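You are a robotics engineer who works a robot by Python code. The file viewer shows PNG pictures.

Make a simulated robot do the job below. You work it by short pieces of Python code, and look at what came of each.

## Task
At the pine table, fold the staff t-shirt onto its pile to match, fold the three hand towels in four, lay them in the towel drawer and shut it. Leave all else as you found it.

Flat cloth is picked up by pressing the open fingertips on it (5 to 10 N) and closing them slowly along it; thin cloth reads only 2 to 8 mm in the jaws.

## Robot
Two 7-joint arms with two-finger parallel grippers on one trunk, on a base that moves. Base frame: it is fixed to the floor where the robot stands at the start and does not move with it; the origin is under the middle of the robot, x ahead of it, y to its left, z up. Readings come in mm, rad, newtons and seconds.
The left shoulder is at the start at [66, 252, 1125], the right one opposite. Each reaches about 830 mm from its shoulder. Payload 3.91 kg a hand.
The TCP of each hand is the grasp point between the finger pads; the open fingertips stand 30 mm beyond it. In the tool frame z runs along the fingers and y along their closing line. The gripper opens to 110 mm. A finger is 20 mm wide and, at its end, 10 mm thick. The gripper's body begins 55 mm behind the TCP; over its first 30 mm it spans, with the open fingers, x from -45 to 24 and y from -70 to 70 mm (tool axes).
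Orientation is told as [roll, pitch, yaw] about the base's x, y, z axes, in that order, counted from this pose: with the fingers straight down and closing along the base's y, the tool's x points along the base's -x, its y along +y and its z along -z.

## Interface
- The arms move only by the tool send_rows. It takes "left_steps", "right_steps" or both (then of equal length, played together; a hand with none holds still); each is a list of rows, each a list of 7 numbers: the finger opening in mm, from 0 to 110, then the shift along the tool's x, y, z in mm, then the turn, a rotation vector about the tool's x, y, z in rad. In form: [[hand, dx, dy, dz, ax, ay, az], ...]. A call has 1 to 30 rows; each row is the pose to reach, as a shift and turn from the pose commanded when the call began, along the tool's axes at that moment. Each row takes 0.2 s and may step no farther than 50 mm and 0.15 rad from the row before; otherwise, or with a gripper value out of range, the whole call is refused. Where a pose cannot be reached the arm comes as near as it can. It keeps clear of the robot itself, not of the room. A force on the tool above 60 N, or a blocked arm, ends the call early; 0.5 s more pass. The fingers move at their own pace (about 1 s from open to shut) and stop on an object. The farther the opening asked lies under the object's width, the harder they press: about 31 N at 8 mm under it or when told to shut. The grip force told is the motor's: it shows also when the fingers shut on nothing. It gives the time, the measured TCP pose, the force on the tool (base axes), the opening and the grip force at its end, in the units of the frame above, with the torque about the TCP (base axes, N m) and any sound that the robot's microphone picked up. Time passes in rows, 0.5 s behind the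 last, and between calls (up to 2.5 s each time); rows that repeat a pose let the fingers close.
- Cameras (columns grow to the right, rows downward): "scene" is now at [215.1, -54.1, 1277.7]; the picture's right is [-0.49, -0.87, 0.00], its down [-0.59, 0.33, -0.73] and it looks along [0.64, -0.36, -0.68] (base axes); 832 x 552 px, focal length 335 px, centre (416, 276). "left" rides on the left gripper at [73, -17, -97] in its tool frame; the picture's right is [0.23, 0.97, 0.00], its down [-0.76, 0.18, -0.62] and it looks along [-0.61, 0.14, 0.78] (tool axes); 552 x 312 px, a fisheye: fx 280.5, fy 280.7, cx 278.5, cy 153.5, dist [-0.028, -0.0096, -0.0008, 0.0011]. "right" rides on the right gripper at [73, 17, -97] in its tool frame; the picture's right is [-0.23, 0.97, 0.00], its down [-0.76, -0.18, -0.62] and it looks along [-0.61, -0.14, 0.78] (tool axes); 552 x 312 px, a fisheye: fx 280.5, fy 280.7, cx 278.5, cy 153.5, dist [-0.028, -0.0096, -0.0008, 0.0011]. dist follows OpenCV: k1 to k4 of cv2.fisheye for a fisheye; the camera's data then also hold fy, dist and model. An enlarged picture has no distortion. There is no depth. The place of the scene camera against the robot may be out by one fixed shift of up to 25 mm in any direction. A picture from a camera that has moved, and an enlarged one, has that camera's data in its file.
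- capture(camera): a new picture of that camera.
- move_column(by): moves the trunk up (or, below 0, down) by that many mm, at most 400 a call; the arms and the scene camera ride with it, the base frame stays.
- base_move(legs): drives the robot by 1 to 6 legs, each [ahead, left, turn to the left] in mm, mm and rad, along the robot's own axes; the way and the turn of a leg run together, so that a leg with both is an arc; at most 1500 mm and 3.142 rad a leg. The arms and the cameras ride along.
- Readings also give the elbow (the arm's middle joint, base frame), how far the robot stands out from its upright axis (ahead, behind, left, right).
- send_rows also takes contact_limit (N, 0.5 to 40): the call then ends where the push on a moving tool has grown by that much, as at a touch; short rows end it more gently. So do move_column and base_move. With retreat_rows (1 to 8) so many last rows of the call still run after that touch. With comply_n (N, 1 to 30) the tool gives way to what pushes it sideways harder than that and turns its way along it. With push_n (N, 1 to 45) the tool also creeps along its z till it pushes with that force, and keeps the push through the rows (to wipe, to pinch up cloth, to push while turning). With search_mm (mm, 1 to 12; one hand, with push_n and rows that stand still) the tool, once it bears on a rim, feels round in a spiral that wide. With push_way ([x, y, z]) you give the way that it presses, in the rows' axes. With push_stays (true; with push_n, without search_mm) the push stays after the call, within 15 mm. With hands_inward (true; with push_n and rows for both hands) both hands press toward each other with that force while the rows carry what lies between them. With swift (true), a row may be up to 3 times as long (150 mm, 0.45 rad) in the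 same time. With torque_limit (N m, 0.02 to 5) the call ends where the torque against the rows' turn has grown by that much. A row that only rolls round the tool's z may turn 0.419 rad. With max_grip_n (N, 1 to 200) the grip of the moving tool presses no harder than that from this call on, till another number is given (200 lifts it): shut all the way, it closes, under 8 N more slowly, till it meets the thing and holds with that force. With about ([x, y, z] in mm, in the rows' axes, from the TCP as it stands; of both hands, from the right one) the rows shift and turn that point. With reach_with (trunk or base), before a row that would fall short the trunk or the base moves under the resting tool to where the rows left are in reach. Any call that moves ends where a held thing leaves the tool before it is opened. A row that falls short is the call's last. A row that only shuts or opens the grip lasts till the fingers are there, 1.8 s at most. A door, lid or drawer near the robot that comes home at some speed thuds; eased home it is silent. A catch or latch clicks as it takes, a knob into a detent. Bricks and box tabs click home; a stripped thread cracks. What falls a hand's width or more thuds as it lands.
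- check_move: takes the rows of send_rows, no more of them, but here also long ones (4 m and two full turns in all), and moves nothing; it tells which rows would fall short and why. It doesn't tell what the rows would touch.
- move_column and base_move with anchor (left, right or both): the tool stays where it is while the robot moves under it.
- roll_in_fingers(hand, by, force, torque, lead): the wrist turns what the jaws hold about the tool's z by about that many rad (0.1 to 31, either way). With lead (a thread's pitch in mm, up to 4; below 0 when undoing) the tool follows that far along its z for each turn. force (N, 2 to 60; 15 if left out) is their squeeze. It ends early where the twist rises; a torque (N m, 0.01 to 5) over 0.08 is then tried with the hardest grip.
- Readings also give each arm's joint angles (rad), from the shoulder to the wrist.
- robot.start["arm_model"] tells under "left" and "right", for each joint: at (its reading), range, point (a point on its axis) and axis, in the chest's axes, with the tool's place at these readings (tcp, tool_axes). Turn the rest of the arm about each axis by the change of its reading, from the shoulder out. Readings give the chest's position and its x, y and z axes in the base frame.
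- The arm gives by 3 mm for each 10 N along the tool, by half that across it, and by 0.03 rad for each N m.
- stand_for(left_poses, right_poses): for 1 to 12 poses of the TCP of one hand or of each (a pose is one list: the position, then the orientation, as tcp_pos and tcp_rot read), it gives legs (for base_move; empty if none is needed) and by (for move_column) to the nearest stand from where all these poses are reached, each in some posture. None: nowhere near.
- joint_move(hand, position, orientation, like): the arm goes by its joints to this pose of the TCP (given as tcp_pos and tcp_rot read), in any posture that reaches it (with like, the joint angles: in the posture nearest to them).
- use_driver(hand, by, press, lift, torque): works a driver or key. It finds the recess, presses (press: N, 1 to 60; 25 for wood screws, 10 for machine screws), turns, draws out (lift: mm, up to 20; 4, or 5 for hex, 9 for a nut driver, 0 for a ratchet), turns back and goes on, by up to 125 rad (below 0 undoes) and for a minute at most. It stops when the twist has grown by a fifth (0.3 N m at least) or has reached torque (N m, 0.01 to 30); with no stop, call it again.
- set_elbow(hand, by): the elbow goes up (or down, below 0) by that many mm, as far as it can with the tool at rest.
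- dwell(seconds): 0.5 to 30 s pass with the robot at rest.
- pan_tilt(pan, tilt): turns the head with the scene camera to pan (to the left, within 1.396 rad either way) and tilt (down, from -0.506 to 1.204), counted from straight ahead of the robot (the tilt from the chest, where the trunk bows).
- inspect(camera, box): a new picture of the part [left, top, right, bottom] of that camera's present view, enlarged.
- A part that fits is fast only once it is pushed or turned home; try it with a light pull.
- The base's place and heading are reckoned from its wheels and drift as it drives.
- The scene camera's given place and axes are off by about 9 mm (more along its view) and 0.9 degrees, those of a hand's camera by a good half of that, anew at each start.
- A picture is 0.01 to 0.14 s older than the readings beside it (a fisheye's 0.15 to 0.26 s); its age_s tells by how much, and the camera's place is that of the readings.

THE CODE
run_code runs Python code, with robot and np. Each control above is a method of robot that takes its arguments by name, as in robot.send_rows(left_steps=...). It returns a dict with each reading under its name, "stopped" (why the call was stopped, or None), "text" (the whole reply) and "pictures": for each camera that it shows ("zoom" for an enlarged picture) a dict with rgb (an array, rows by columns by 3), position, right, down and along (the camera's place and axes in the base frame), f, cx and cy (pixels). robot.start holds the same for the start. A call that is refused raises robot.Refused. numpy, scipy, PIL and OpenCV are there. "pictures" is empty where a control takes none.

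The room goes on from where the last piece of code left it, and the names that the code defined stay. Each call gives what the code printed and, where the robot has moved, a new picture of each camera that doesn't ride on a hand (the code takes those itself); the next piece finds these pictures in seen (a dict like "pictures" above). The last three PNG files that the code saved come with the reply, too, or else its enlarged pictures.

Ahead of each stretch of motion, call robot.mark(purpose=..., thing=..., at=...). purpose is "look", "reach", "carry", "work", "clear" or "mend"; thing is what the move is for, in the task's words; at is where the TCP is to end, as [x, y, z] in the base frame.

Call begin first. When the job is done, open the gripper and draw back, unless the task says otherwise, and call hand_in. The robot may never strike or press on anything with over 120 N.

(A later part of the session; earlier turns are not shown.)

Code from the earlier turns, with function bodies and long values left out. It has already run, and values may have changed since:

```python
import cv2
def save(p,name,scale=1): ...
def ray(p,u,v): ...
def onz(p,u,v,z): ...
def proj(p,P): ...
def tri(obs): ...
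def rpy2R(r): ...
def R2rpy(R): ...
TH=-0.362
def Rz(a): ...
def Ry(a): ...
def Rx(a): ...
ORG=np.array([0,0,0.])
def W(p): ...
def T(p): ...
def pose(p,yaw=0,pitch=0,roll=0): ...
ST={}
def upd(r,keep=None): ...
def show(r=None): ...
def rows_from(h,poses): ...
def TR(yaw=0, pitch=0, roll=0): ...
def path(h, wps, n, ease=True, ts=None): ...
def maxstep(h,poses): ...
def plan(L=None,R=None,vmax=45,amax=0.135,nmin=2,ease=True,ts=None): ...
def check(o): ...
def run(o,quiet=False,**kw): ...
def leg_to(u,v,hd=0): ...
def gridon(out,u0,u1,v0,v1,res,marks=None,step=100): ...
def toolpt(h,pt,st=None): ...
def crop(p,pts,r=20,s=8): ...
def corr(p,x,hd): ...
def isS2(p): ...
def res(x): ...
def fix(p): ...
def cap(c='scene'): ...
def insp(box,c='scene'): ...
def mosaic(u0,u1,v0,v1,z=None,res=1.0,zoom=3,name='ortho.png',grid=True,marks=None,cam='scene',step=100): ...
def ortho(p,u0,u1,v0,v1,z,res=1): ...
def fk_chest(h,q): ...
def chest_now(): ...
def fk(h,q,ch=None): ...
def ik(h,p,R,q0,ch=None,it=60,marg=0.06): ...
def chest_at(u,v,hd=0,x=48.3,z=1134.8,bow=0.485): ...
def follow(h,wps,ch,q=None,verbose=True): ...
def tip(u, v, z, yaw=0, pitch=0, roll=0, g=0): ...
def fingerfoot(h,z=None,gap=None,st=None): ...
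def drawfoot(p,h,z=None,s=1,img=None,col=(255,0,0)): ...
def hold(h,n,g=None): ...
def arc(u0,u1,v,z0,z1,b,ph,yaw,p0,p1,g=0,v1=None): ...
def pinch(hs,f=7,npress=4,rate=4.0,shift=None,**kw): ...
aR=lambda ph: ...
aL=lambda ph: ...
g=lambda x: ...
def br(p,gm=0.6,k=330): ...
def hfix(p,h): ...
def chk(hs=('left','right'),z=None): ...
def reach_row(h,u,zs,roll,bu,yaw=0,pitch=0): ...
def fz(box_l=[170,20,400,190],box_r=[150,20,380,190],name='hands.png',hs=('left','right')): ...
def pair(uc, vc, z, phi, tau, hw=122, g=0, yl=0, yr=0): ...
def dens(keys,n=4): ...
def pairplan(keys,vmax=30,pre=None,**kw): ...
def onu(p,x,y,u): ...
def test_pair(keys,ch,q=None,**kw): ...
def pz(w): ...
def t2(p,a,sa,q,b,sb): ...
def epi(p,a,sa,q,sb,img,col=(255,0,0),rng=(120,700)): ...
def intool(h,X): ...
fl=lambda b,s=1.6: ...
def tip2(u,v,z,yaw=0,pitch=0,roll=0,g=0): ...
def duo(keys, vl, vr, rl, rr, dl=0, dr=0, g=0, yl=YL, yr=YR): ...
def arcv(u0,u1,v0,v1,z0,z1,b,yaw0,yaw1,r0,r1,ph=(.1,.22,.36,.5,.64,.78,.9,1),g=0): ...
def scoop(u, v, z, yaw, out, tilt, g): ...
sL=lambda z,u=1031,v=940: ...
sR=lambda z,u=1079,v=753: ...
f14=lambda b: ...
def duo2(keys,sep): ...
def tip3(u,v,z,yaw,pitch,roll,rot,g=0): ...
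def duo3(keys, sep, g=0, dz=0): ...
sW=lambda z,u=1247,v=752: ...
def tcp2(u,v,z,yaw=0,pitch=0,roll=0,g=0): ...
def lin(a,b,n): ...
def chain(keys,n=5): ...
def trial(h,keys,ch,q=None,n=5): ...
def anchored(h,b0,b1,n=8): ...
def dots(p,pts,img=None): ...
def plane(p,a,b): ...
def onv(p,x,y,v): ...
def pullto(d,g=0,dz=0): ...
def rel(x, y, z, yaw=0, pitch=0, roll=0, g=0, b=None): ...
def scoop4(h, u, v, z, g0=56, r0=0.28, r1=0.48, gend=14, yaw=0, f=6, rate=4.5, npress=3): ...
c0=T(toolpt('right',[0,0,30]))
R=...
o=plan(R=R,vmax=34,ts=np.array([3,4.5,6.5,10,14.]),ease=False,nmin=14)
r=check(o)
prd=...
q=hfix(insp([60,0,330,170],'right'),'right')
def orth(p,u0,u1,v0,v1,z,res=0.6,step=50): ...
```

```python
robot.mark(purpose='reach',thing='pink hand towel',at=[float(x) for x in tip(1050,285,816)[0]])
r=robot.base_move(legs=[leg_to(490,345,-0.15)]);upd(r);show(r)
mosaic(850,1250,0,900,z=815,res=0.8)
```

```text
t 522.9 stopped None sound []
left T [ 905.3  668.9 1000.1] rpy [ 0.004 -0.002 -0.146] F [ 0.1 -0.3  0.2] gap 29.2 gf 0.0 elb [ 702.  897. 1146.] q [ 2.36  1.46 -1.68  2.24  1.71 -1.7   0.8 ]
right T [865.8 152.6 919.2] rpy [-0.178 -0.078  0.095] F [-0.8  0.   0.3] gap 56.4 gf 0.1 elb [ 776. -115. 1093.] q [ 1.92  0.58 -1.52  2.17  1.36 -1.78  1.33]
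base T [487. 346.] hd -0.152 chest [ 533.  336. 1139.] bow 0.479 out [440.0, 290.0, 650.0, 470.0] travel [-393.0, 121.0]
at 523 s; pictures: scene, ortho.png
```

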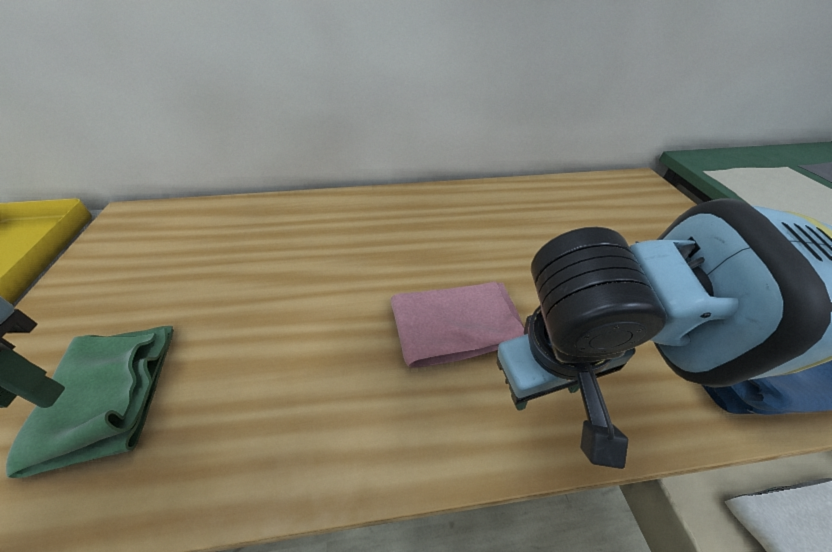

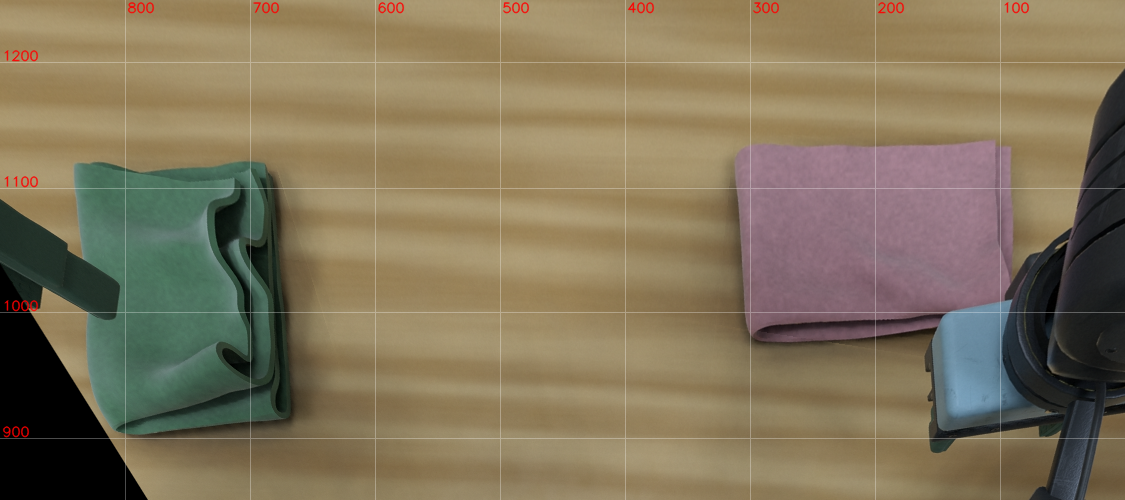

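```python
R=[tip3(1000,250,880,0,0,-0.22,0.05,56),tip3(1050,285,852,0,0,-0.28,0.04,56),tip3(1050,285,832,0,0,-0.28,0.04,56)]
o=plan(R=R,vmax=35)
o2=scoop4('right',1050,285,816,yaw=0.04)
r=check({'right':o['right']+o2['right']})
if 'every row' in r['text']:
    run(o);chk(('right',),810)
    save(br(insp([690,460,832,552]),0.9,270),'z.png')
```

```text
25 rows: every row is in reach
t 525.3 stopped None sound []
left T [ 905.3  668.9 1000.2] rpy [ 0.004 -0.002 -0.146] F [ 0.1 -0.3  0.3] gap 29.2 gf 0.0 elb [ 702.  897. 1147.] q [ 2.35  1.46 -1.69  2.24  1.71 -1.7   0.8 ]
right T [1049.9  294.1  861.4] rpy [-0.279 -0.003  0.041] F [-0.7  0.2  0.1] gap 56.4 gf 0.1 elb [ 841.  119. 1087.] q [ 1.92 -0.17 -1.66  0.91  1.34 -1.65  0.9 ]
base T [487. 346.] hd -0.152 chest [ 533.  336. 1140.] bow 0.478 out [610.0, 290.0, 650.0, 320.0] travel [-393.0, 121.0]
at 525 s; pictures: scene, chk.png, z.png
```

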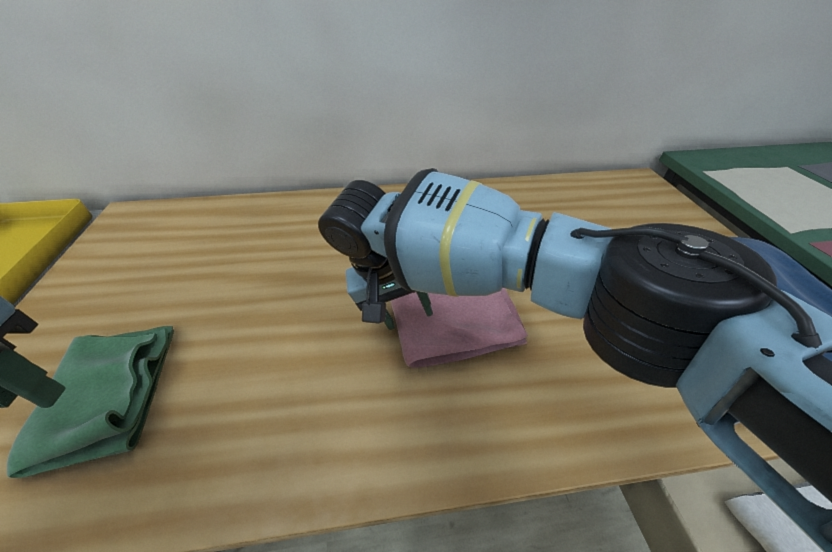

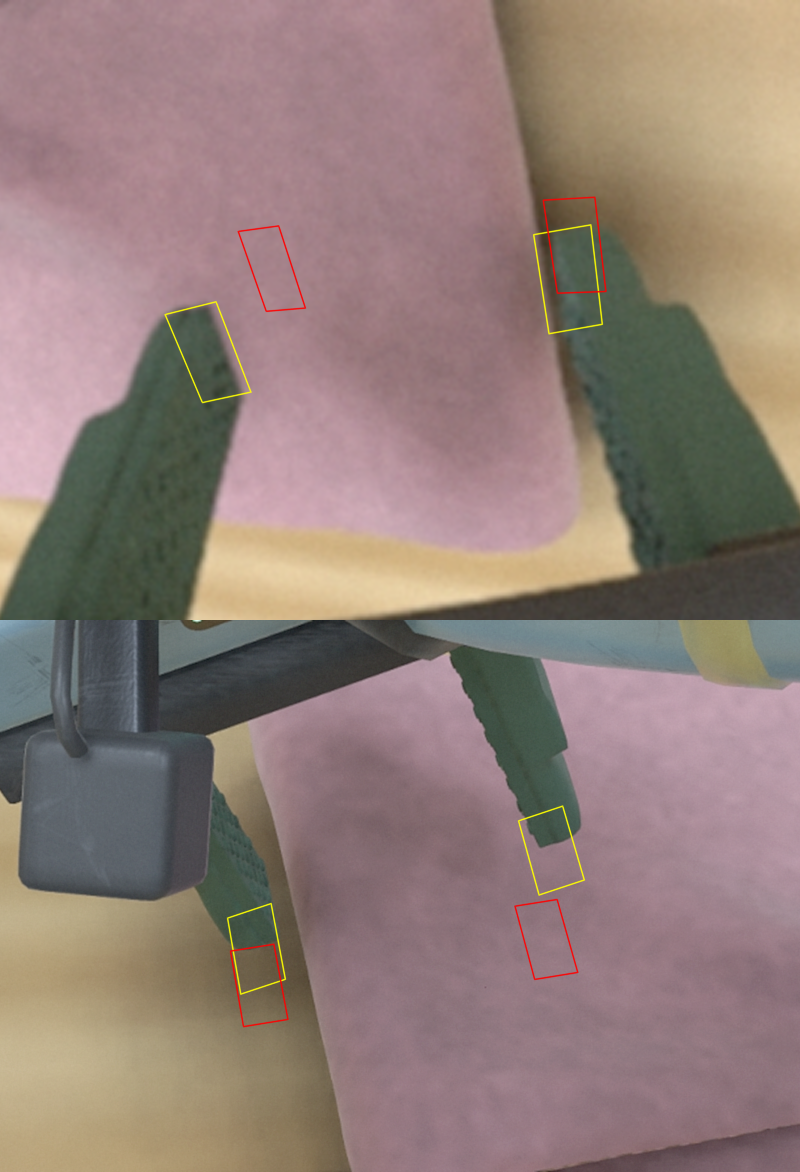

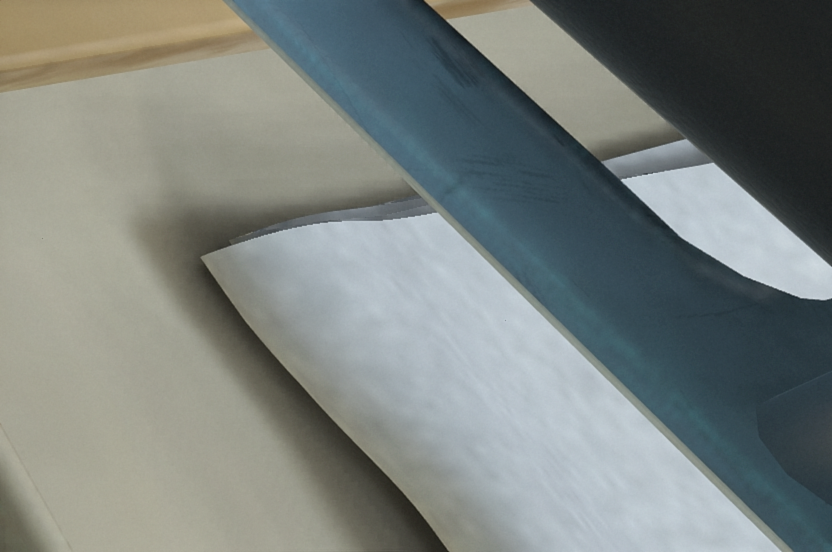

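```python
run(plan(R=[tip3(1050,285,816,0,0,-0.28,0.04,56)],vmax=8),quiet=True)
r=run(o2,push_n=6,max_grip_n=30)
c0=T(toolpt('right',[0,0,30]));print(c0.round(1))
c=proj(cap(),toolpt('right',[0,0,30]))[0]
save(np.hstack([br(insp([150,20,380,190],'right'),0.9,270),br(insp([c[0]-70,c[1]-60,c[0]+130,c[1]+73]),0.9,270)[:552]]),'z.png')
if ST['right_finger_gap']>12.5:
    robot.mark(purpose='carry',thing='pink hand towel',at=[float(x) for x in tip(531,-185,690)[0]])
    R=[tip3(1050,c0[1]-10,850,0,0,-0.45,0.04),tip3(1048,c0[1]-52,925,0,0,-0.3,0.04),tip3(1042,c0[1]-110,990,0,0,-0.12,0.04),tip3(990,c0[1]-140,1035,0,0,0,0.04)]
    o=plan(R=R,vmax=28)
    r=check(o)
    if 'every row' in r['text']:
        run(o)
        c=proj(cap(),toolpt('right',[0,0,30]))[0]
        save(np.hstack([br(insp([120,0,430,230],'right'),0.9,270),br(insp([c[0]-150,c[1]-50,c[0]+130,c[1]+137]),0.9,270)[:552]]),'z2.png')
```

```text
t 529.6 stopped None sound []
left T [ 904.8  669.  1000.2] rpy [ 0.004 -0.002 -0.146] F [-0.2 -0.2  0.5] gap 29.2 gf 0.1 elb [ 702.  897. 1147.] q [ 2.35  1.46 -1.69  2.24  1.71 -1.7   0.79]
right T [1049.7  274.   835.2] rpy [-0.482 -0.002  0.039] F [-0.3  0.7  5.9] gap 12.4 gf 29.2 elb [ 835.  148. 1071.] q [ 1.88 -0.25 -1.76  0.77  1.25 -1.72  0.86]
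base T [487. 346.] hd -0.152 chest [ 532.  337. 1139.] bow 0.477 out [610.0, 290.0, 650.0, 320.0] travel [-393.0, 121.0]
[1050.3  260.1  808.6]
at 530 s; pictures: scene, z.png
```

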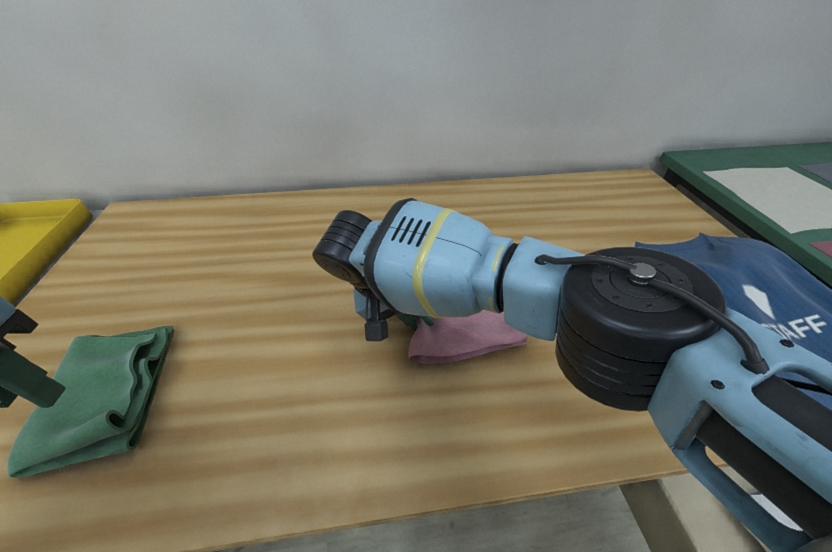

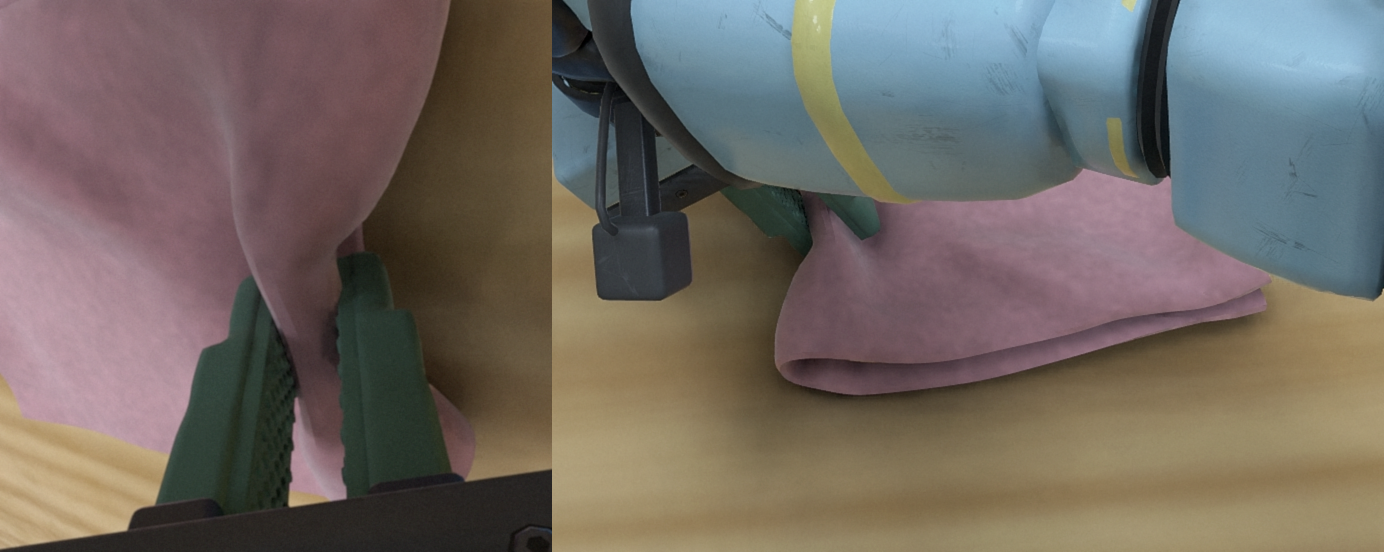

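```python
robot.mark(purpose='carry',thing='pink hand towel',at=[float(x) for x in tip(531,-185,690)[0]])
R=[tip3(1050,c0[1]-10,850,0,0,-0.45,0.04),tip3(1048,c0[1]-52,925,0,0,-0.3,0.04),tip3(1042,c0[1]-110,992,0,0,-0.12,0.04),tip3(990,c0[1]-140,1038,0,0,0,0.04)]
o=plan(R=R,vmax=28)
r=check(o)
if 'every row' in r['text']:
    run(o)
    c=proj(cap(),toolpt('right',[0,0,30]))[0]
    save(np.hstack([br(insp([120,0,430,230],'right'),0.9,270),br(insp([c[0]-150,c[1]-50,c[0]+130,c[1]+137]),0.9,270)[:552]]),'z2.png')
```

```text
15 rows: every row is in reach
t 533.0 stopped None sound []
left T [ 905.   668.7 1000.2] rpy [ 0.004 -0.002 -0.146] F [-0.5 -0.3  0.6] gap 29.2 gf 0.0 elb [ 702.  897. 1146.] q [ 2.36  1.46 -1.68  2.24  1.71 -1.7   0.8 ]
right T [ 990.9  117.9 1065.4] rpy [0.002 0.004 0.041] F [-0.9 -0.4 -0.7] gap 11.6 gf 26.8 elb [ 784. -101. 1190.] q [ 2.24  0.53 -1.47  1.56  1.74 -1.77  0.87]
base T [487. 346.] hd -0.152 chest [ 533.  336. 1138.] bow 0.479 out [580.0, 290.0, 650.0, 460.0] travel [-393.0, 121.0]
at 535 s; pictures: scene, z2.png
```

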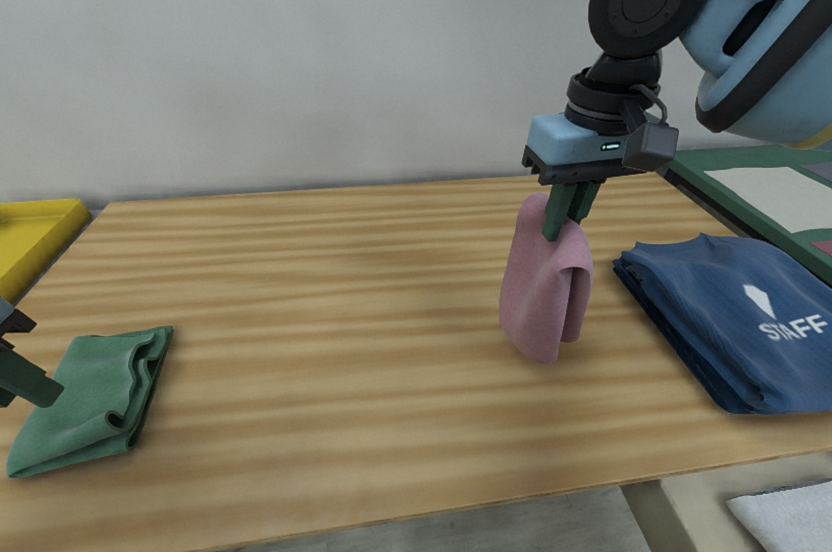

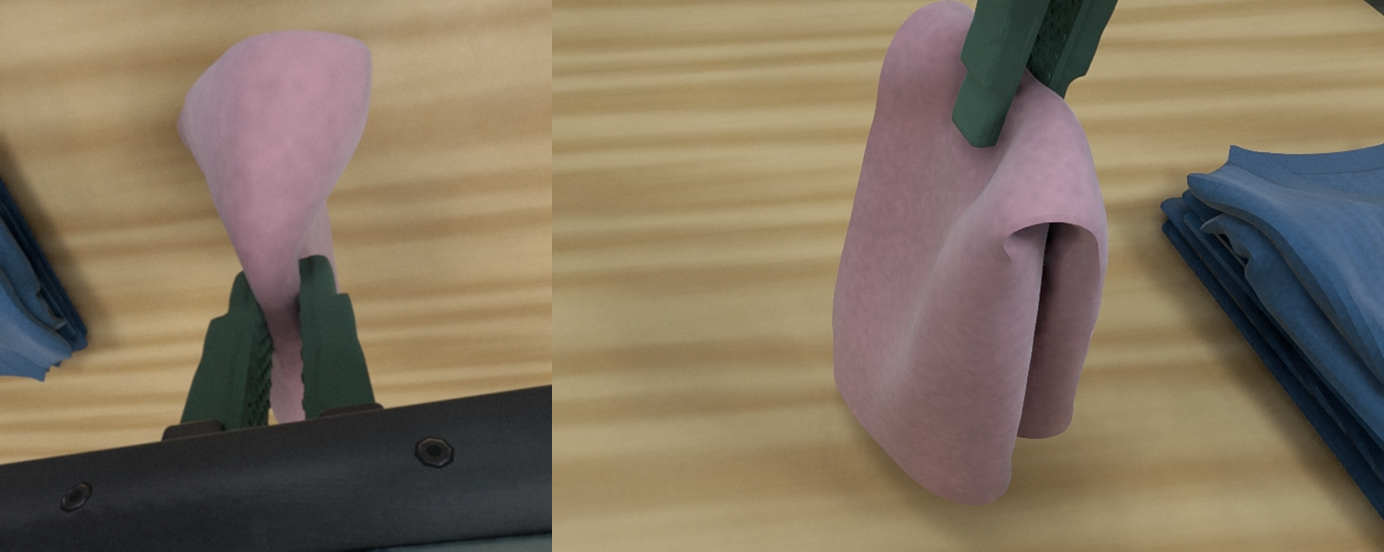

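```python
o=plan(R=[tip3(885,130,1060,0,0,0,0.1)],vmax=35)
run(o,quiet=True)
r=robot.base_move(legs=[leg_to(440,285,-0.85)]);upd(r);show(r)
r=robot.pan_tilt(pan=0,tilt=1.0);upd(r)
R=[tip3(545,-270,1020,0,0,-0.05,-0.15),tip3(531,-318,965,0,0,-0.12,0.04),tip3(531,-322,900,0,0,-0.18,0.04)]
o=plan(R=R,vmax=32)
r=check(o)
if 'every row' in r['text']:
    run(o)
    c=proj(cap(),toolpt('right',[0,0,150]))[0]
    save(np.hstack([br(insp([110,0,440,240],'right'),0.9,270),br(insp([c[0]-130,c[1]-80,c[0]+110,c[1]+80]),0.9,270)[:552]]),'z.png')
```

```text
t 538.6 stopped None sound []
left T [969.6 259.1 999.8] rpy [ 0.003 -0.002 -0.851] F [-0.5 -0.1  0.3] gap 29.2 gf 0.1 elb [ 962.  564. 1146.] q [ 2.36  1.46 -1.68  2.24  1.71 -1.7   0.8 ]
right T [ 605.8 -138.1 1089.9] rpy [ 0.    -0.002 -0.601] F [-0.8  0.8 -0.6] gap 11.6 gf 26.8 elb [ 330. -255. 1203.] q [ 2.3   0.67 -1.4   1.97  1.88 -1.79  1.1 ]
base T [438. 284.] hd -0.854 chest [ 471.  247. 1138.] bow 0.479 out [470.0, 290.0, 650.0, 500.0] travel [-393.0, 121.0]
13 rows: every row is in reach
t 543.7 stopped None sound []
left T [ 968.7  258.4 1000. ] rpy [ 0.003 -0.002 -0.851] F [-0.2  0.   0.7] gap 29.2 gf 0.1 elb [ 962.  563. 1146.] q [ 2.36  1.46 -1.68  2.24  1.71 -1.7   0.8 ]
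right T [ 530.8 -316.2  928.9] rpy [-0.178  0.002  0.043] F [-0.9  0.6 -0.1] gap 11.6 gf 27.0 elb [ 222. -259. 1125.] q [ 2.04  1.01 -1.59  1.89  1.37 -1.54 -0.02]
base T [438. 283.] hd -0.854 chest [ 470.  246. 1138.] bow 0.479 out [560.0, 290.0, 650.0, 590.0] travel [-393.0, 121.0]
at 545 s; pictures: scene, z.png
```

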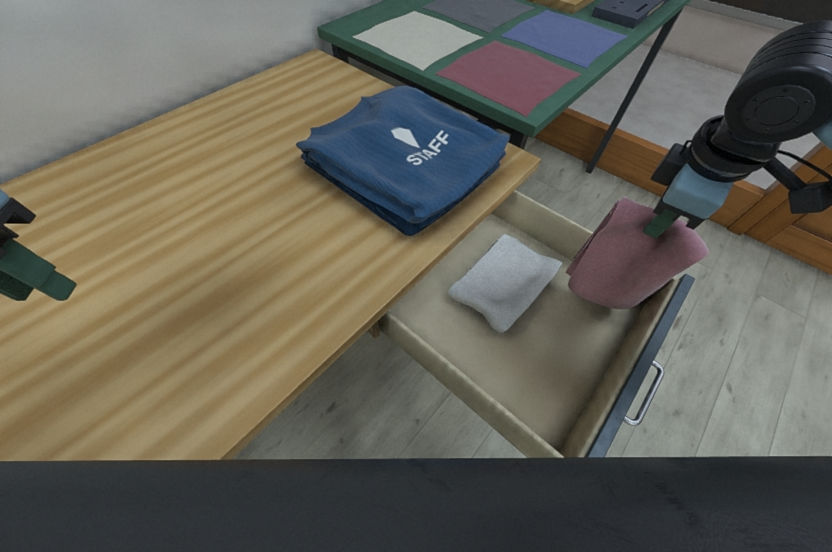

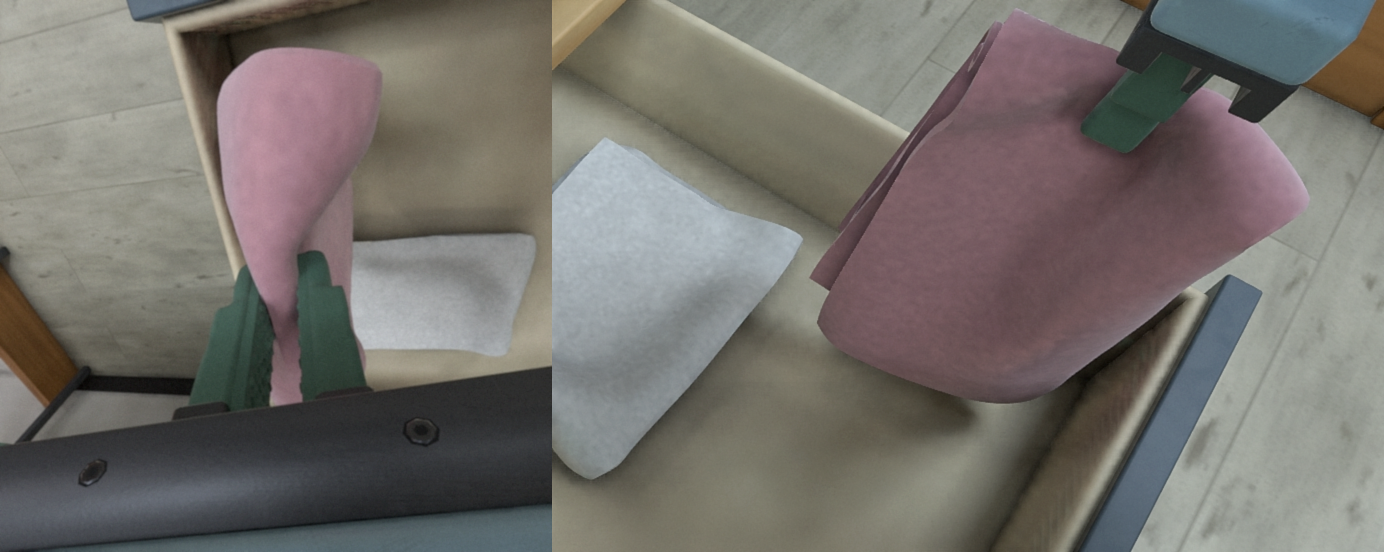

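```python
pS=insp([c[0]-130,c[1]-80,c[0]+110,c[1]+80]);pH=hfix(insp([110,0,440,240],'right'),'right')
print('scene: white near edge',T(onz(pS,250,238,695)).round(),T(onz(pS,45,478,695)).round(),'wall',T(onz(pS,530,405,682)).round(),T(onz(pS,440,550,682)).round())
for z in(700,715,730):print(z,'pink bottom',T(onz(pS,268,325,z)).round(),T(onz(pS,450,402,z)).round(),T(onz(pS,260,278,z)).round())
for v in(-330,):print('pink top',onv(pS,462,10,v).round(),onv(pS,755,205,v).round(),'tip',onv(pS,560,145,-322).round())
print('hand: white near edge',T(onz(pH,360,240,690)).round(),T(onz(pH,530,235,690)).round(),'floor corner',T(onz(pH,230,35,675)).round(),T(onz(pH,440,2,675)).round())
```

```text
scene: white near edge [ 625. -376.  695.] [ 634. -159.  695.] wall [ 450. -386.  682.] [ 455. -268.  682.]
700 pink bottom [ 588. -322.  700.] [ 489. -342.  700.] [ 607. -349.  700.]
715 pink bottom [ 588. -310.  715.] [ 492. -329.  715.] [ 607. -336.  715.]
730 pink bottom [ 589. -297.  730.] [ 494. -317.  730.] [ 606. -323.  730.]
pink top [ 600. -330.  930.] [ 470. -330.  908.] tip [ 538. -322.  898.]
hand: white near edge [ 614. -296.  690.] [ 626. -146.  690.] floor corner [ 440. -387.  675.] [ 452. -234.  675.]
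at 545 s; pictures: 842_zoom.png, 843_zoom.png
```

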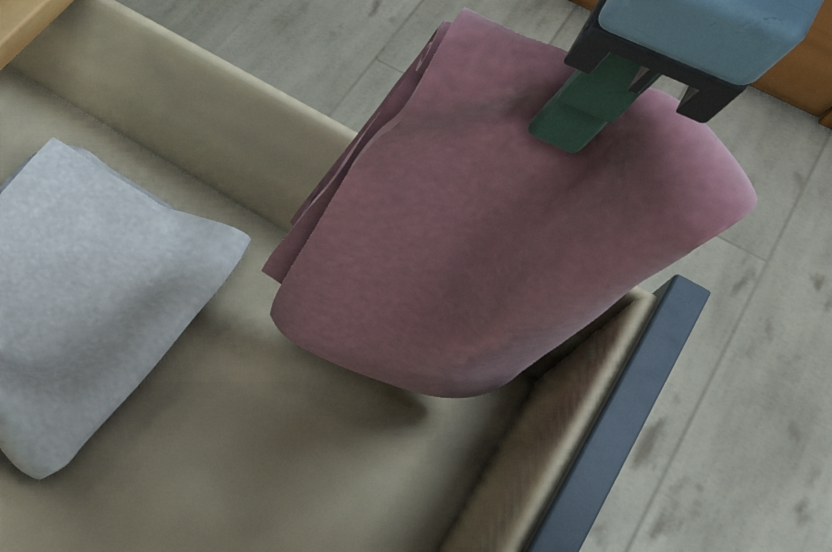

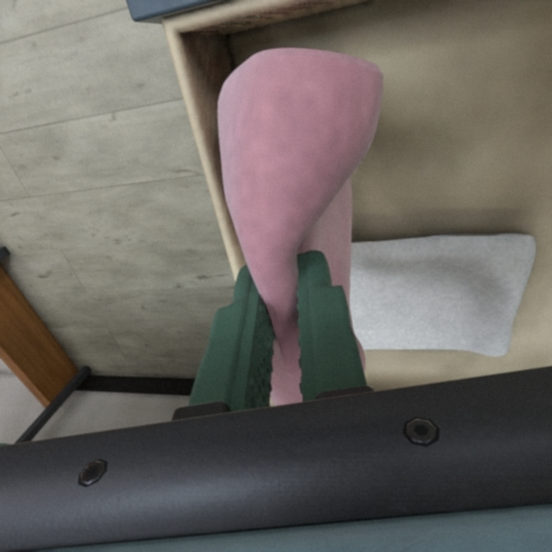

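```python
R=[tip3(531,-318,872,0,0,-0.22,0.03),tip3(533,-262,805,0,0,-0.33,0.01),tip3(536,-195,735,0,0,-0.4,-0.01),tip3(537,-165,703,0,0,-0.4,-0.02)]
o=plan(R=R,vmax=22)
r=check(o)
if 'every row' in r['text']:
    run(o)
    c=proj(cap(),toolpt('right',[0,0,60]))[0]
    save(np.hstack([br(insp([70,0,440,260],'right'),0.9,270),br(insp([c[0]-110,c[1]-100,c[0]+130,c[1]+60]),0.9,270)[:552]]),'z.png')
```

```text
16 rows: every row is in reach
t 549.0 stopped None sound []
left T [ 968.6  258.4 1000.2] rpy [ 0.003 -0.002 -0.851] F [-0.3 -0.   0.7] gap 29.2 gf 0.0 elb [ 962.  563. 1146.] q [ 2.36  1.46 -1.68  2.24  1.71 -1.7   0.8 ]
right T [ 537.5 -152.5  730.6] rpy [-0.396 -0.002 -0.017] F [-1.   0.4  0.2] gap 11.6 gf 27.3 elb [ 298. -243. 1007.] q [ 1.61  0.72 -1.85  2.13  0.67 -1.55  0.74]
base T [438. 283.] hd -0.854 chest [ 470.  246. 1138.] bow 0.48 out [430.0, 290.0, 650.0, 520.0] travel [-393.0, 121.0]
at 549 s; pictures: scene, z.png
```

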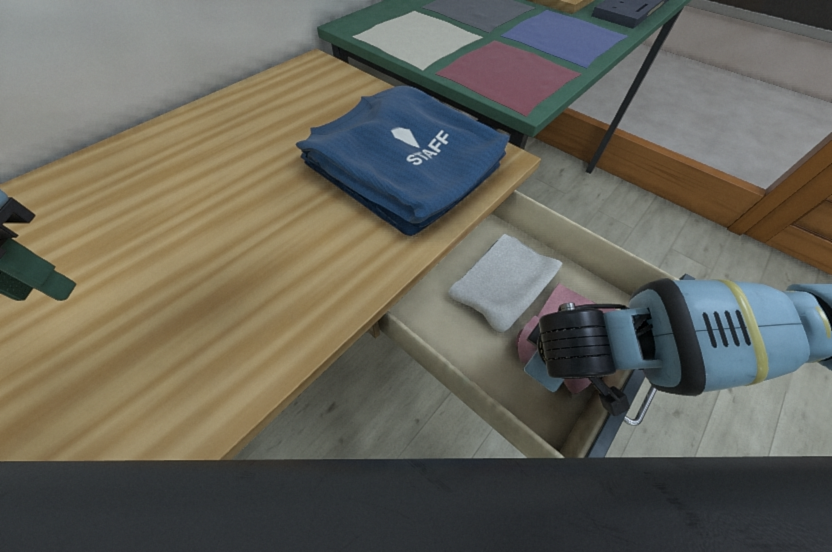

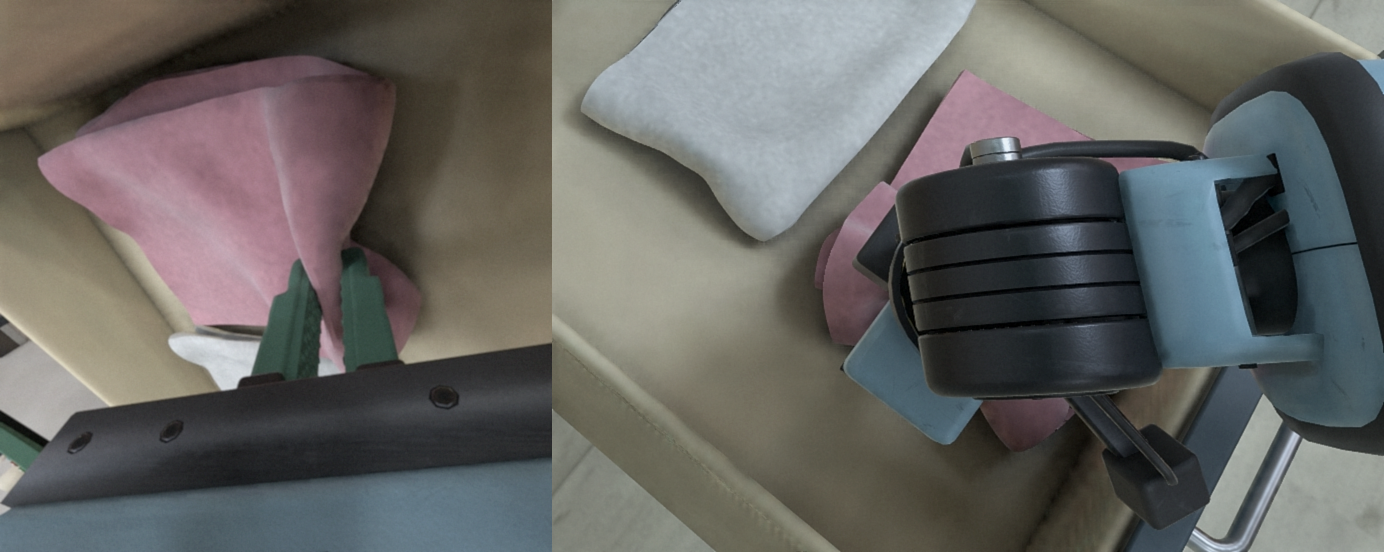

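```python
R=[tip3(538,-150,695,0,0,-0.4,-0.02),tip3(538,-142,687,0,0,-0.4,-0.02)]
r=run(plan(R=R,vmax=10),contact_limit=4)
c=proj(cap(),toolpt('right',[0,0,60]))[0]
save(np.hstack([br(insp([70,0,440,260],'right'),0.9,270),br(insp([c[0]-110,c[1]-100,c[0]+130,c[1]+60]),0.9,270)[:552]]),'z.png')
```

```text
t 550.6 stopped None sound []
left T [ 968.7  258.5 1000. ] rpy [ 0.003 -0.002 -0.851] F [-0.4 -0.   0.6] gap 29.2 gf 0.1 elb [ 962.  563. 1146.] q [ 2.36  1.46 -1.68  2.24  1.71 -1.7   0.8 ]
right T [ 538.2 -130.   714.9] rpy [-0.403  0.    -0.017] F [-0.2 -0.6  3.1] gap 11.6 gf 27.8 elb [ 309. -236.  990.] q [ 1.56  0.67 -1.87  2.12  0.62 -1.58  0.8 ]
base T [438. 283.] hd -0.854 chest [ 470.  246. 1138.] bow 0.48 out [420.0, 290.0, 650.0, 510.0] travel [-393.0, 121.0]
at 551 s; pictures: scene, z.png
```

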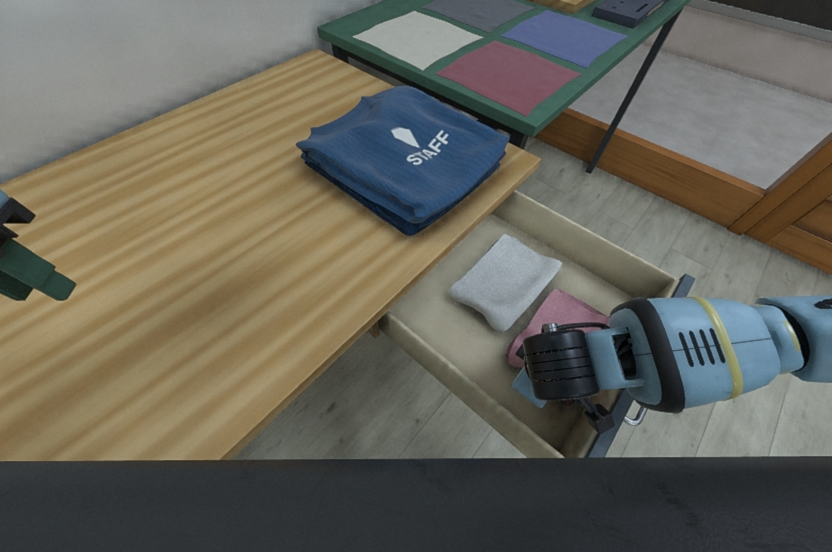

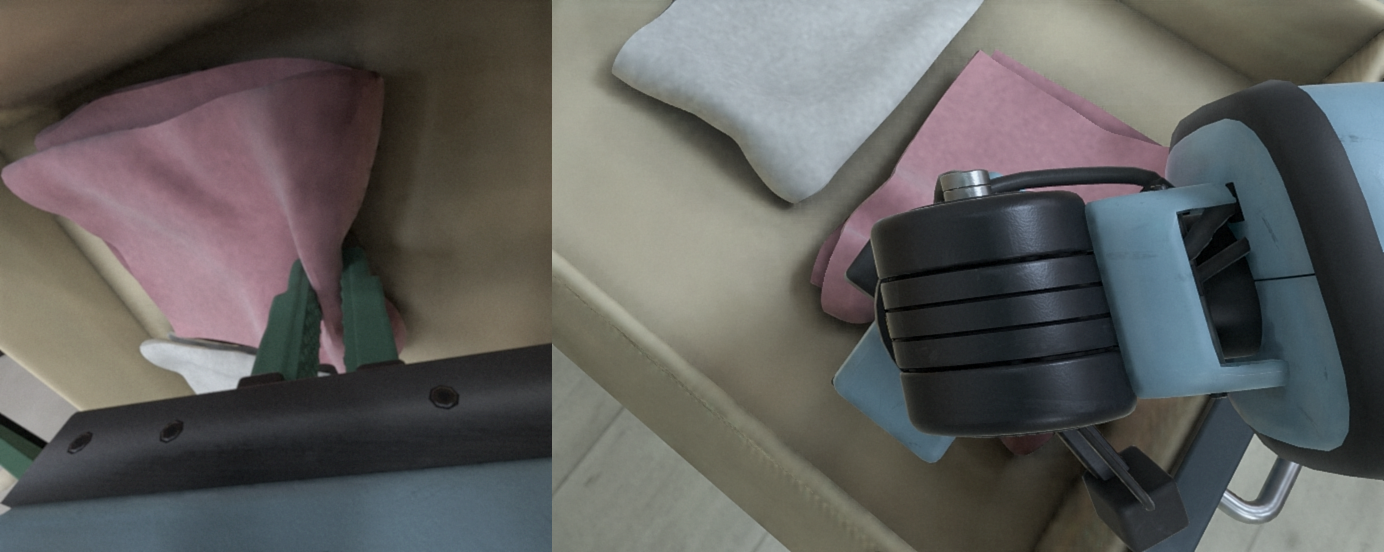

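```python
c0=T(toolpt('right',[0,0,30]));print(c0.round(1))
R=[tip3(c0[0],c0[1]-1,c0[2]+5,0,0,-0.4,-0.02,28),tip3(c0[0],c0[1]+8,c0[2]+12,0,0,-0.36,-0.02,32),tip3(c0[0]+2,c0[1]+26,c0[2]+38,0,0,-0.25,-0.02,34),tip3(c0[0]+8,c0[1]+30,790,0,0,-0.2,-0.15,44),rel(450,-230,925,-0.1,0,-0.2,56)]
print(T(R[-1][0]).round())
o=plan(R=R,vmax=34,ts=np.array([3,4.5,6.5,9.5,14.]),ease=False,nmin=14)
r=check(o)
if 'every row' in r['text']:
    robot.mark(purpose='clear',thing='pink hand towel',at=[float(x) for x in R[-1][0]])
    run(o)
    save(br(insp([420,220,700,440]),0.9,270),'z.png',1.3)
    prd=hfix(cap('right'),'right');save(br(prd,0.9,270),'r.png',2)
```

```text
[ 538.  -141.8  687.3]
[ 560. -207.  925.]
19 rows: every row is in reach
t 555.0 stopped None sound []
left T [ 968.8  258.4 1000.2] rpy [ 0.003 -0.002 -0.851] F [-0.5 -0.1  0.6] gap 29.2 gf 0.1 elb [ 962.  564. 1146.] q [ 2.36  1.46 -1.68  2.24  1.71 -1.7   0.8 ]
right T [ 560.3 -206.7  924.9] rpy [-0.195 -0.014 -0.954] F [-0.2  0.3 -0.1] gap 55.6 gf 0.1 elb [ 292. -265. 1103.] q [ 1.93  0.8  -1.49  2.03  1.44 -1.79  1.31]
base T [438. 283.] hd -0.854 chest [ 470.  246. 1139.] bow 0.479 out [500.0, 290.0, 650.0, 530.0] travel [-393.0, 121.0]
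at 555 s; pictures: scene, z.png, r.png
```

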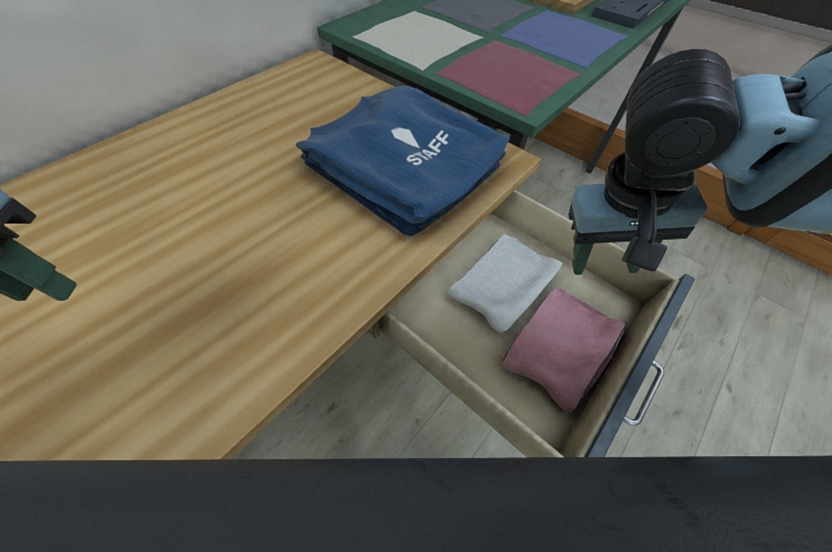

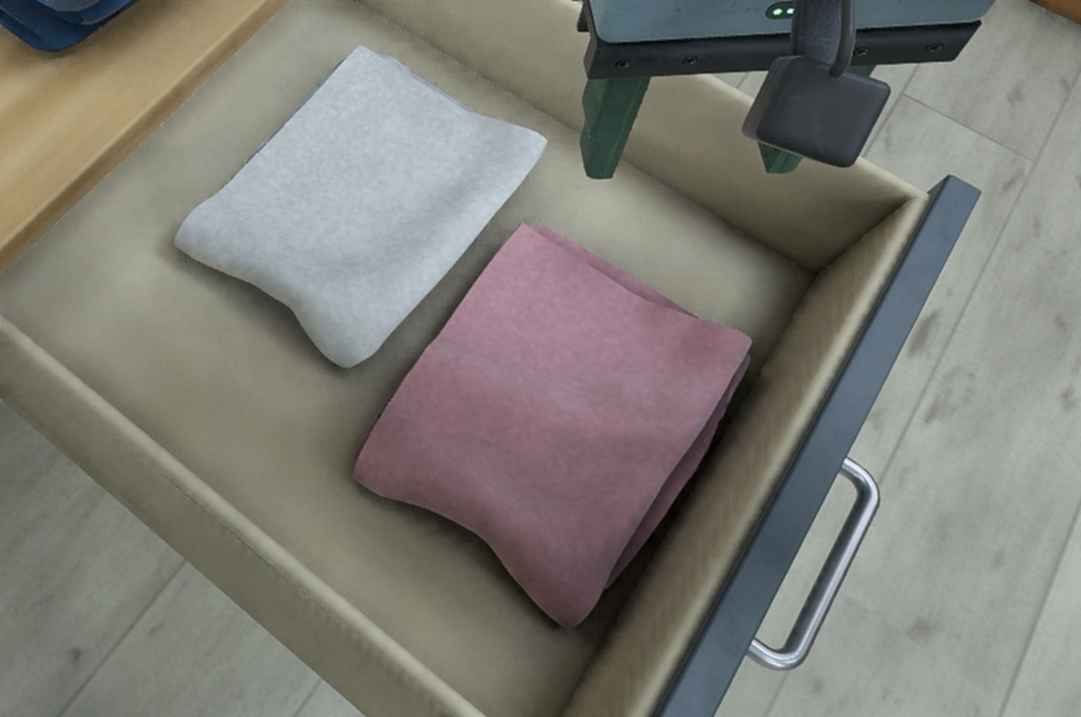

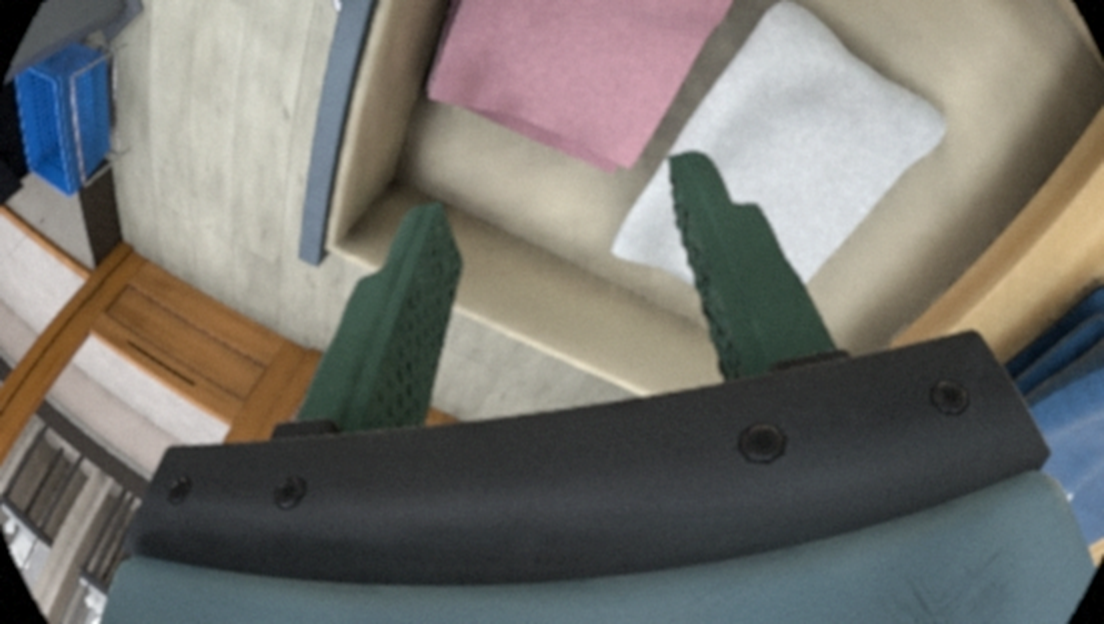

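```python
mosaic(380,850,-460,40,z=698,res=0.6,step=50,name='drawer.png')
pD1=insp([430,220,590,345]);pD1h=hfix(insp([280,0,500,170],'right'),'right')
robot.mark(purpose='reach',thing='green hand towel',at=[float(x) for x in tip(1007,805,816)[0]])
r=robot.base_move(legs=[leg_to(520,690,0.22)]);upd(r);show(r)
mosaic(850,1200,550,950,z=815,res=0.5,step=50)
```

```text
t 559.5 stopped None sound []
left T [ 798.2 1150.8 1000.4] rpy [ 0.005 -0.002  0.217] F [-0.1 -0.4  0.5] gap 29.2 gf 0.0 elb [ 527. 1291. 1146.] q [ 2.36  1.46 -1.68  2.24  1.71 -1.7   0.8 ]
right T [1009.4  568.6  924.7] rpy [-0.196 -0.016  0.118] F [-0.7 -0.2  0.1] gap 55.6 gf 0.0 elb [ 930.  305. 1103.] q [ 1.93  0.8  -1.49  2.03  1.43 -1.79  1.31]
base T [522. 698.] hd 0.211 chest [ 568.  707. 1139.] bow 0.479 out [500.0, 290.0, 650.0, 540.0] travel [-393.0, 121.0]
at 560 s; pictures: scene, drawer.png, ortho.png
```

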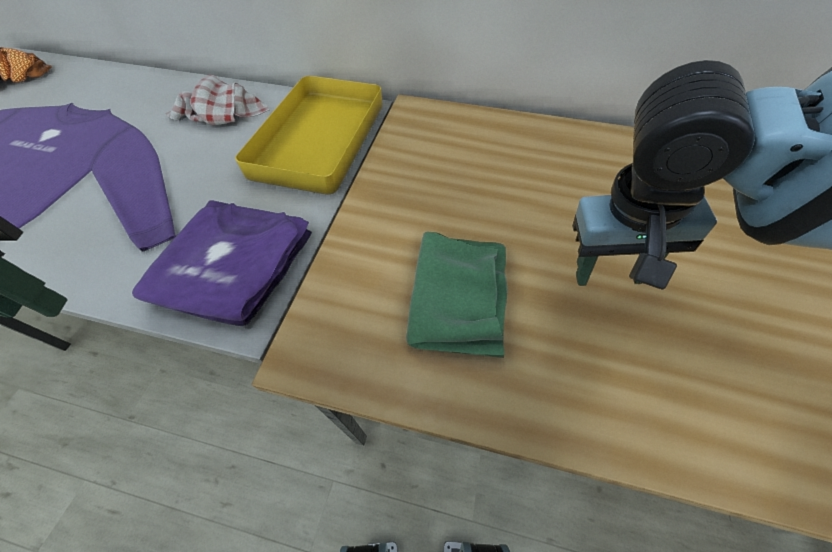

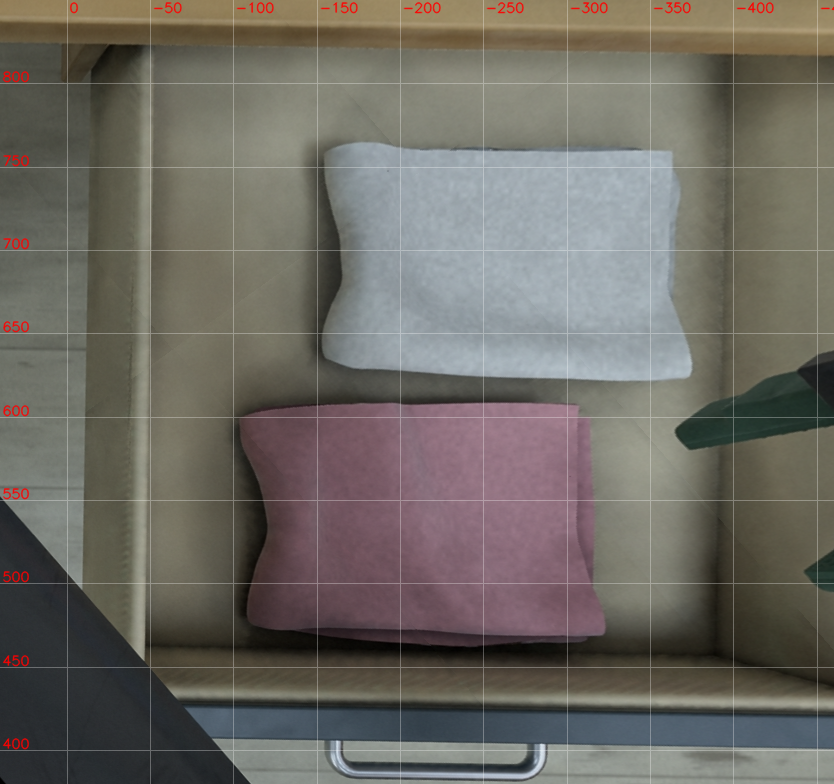

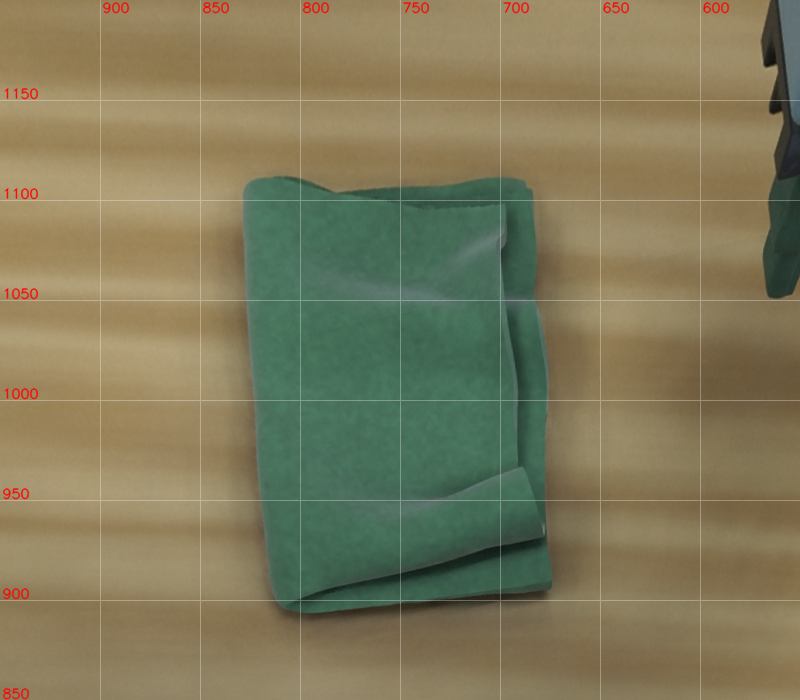

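```python
R=[tip3(1000,745,885,0,0,-0.24,0.09,56),tip3(998,800,856,0,0,-0.28,0.07,56),tip3(998,800,834,0,0,-0.28,0.07,56)]
o=plan(R=R,vmax=35)
o2=scoop4('right',998,800,816,yaw=0.07)
r=check({'right':o['right']+o2['right']})
if 'every row' in r['text']:
    run(o);chk(('right',),810)
```

```text
25 rows: every row is in reach
t 562.0 stopped None sound []
left T [ 797.8 1151.7 1000.3] rpy [ 0.004 -0.002  0.217] F [ 0.2 -0.2  0.5] gap 29.2 gf 0.0 elb [ 526. 1292. 1147.] q [ 2.35  1.46 -1.69  2.24  1.71 -1.7   0.79]
right T [997.1 809.4 862.7] rpy [-0.281  0.002  0.067] F [-0.5 -0.2  0.2] gap 55.6 gf 0.0 elb [ 956.  559. 1090.] q [ 1.94  0.02 -1.68  1.34  1.46 -1.71  1.48]
base T [522. 698.] hd 0.213 chest [ 568.  708. 1139.] bow 0.477 out [540.0, 290.0, 650.0, 310.0] travel [-393.0, 121.0]
at 562 s; pictures: scene, chk.png
```

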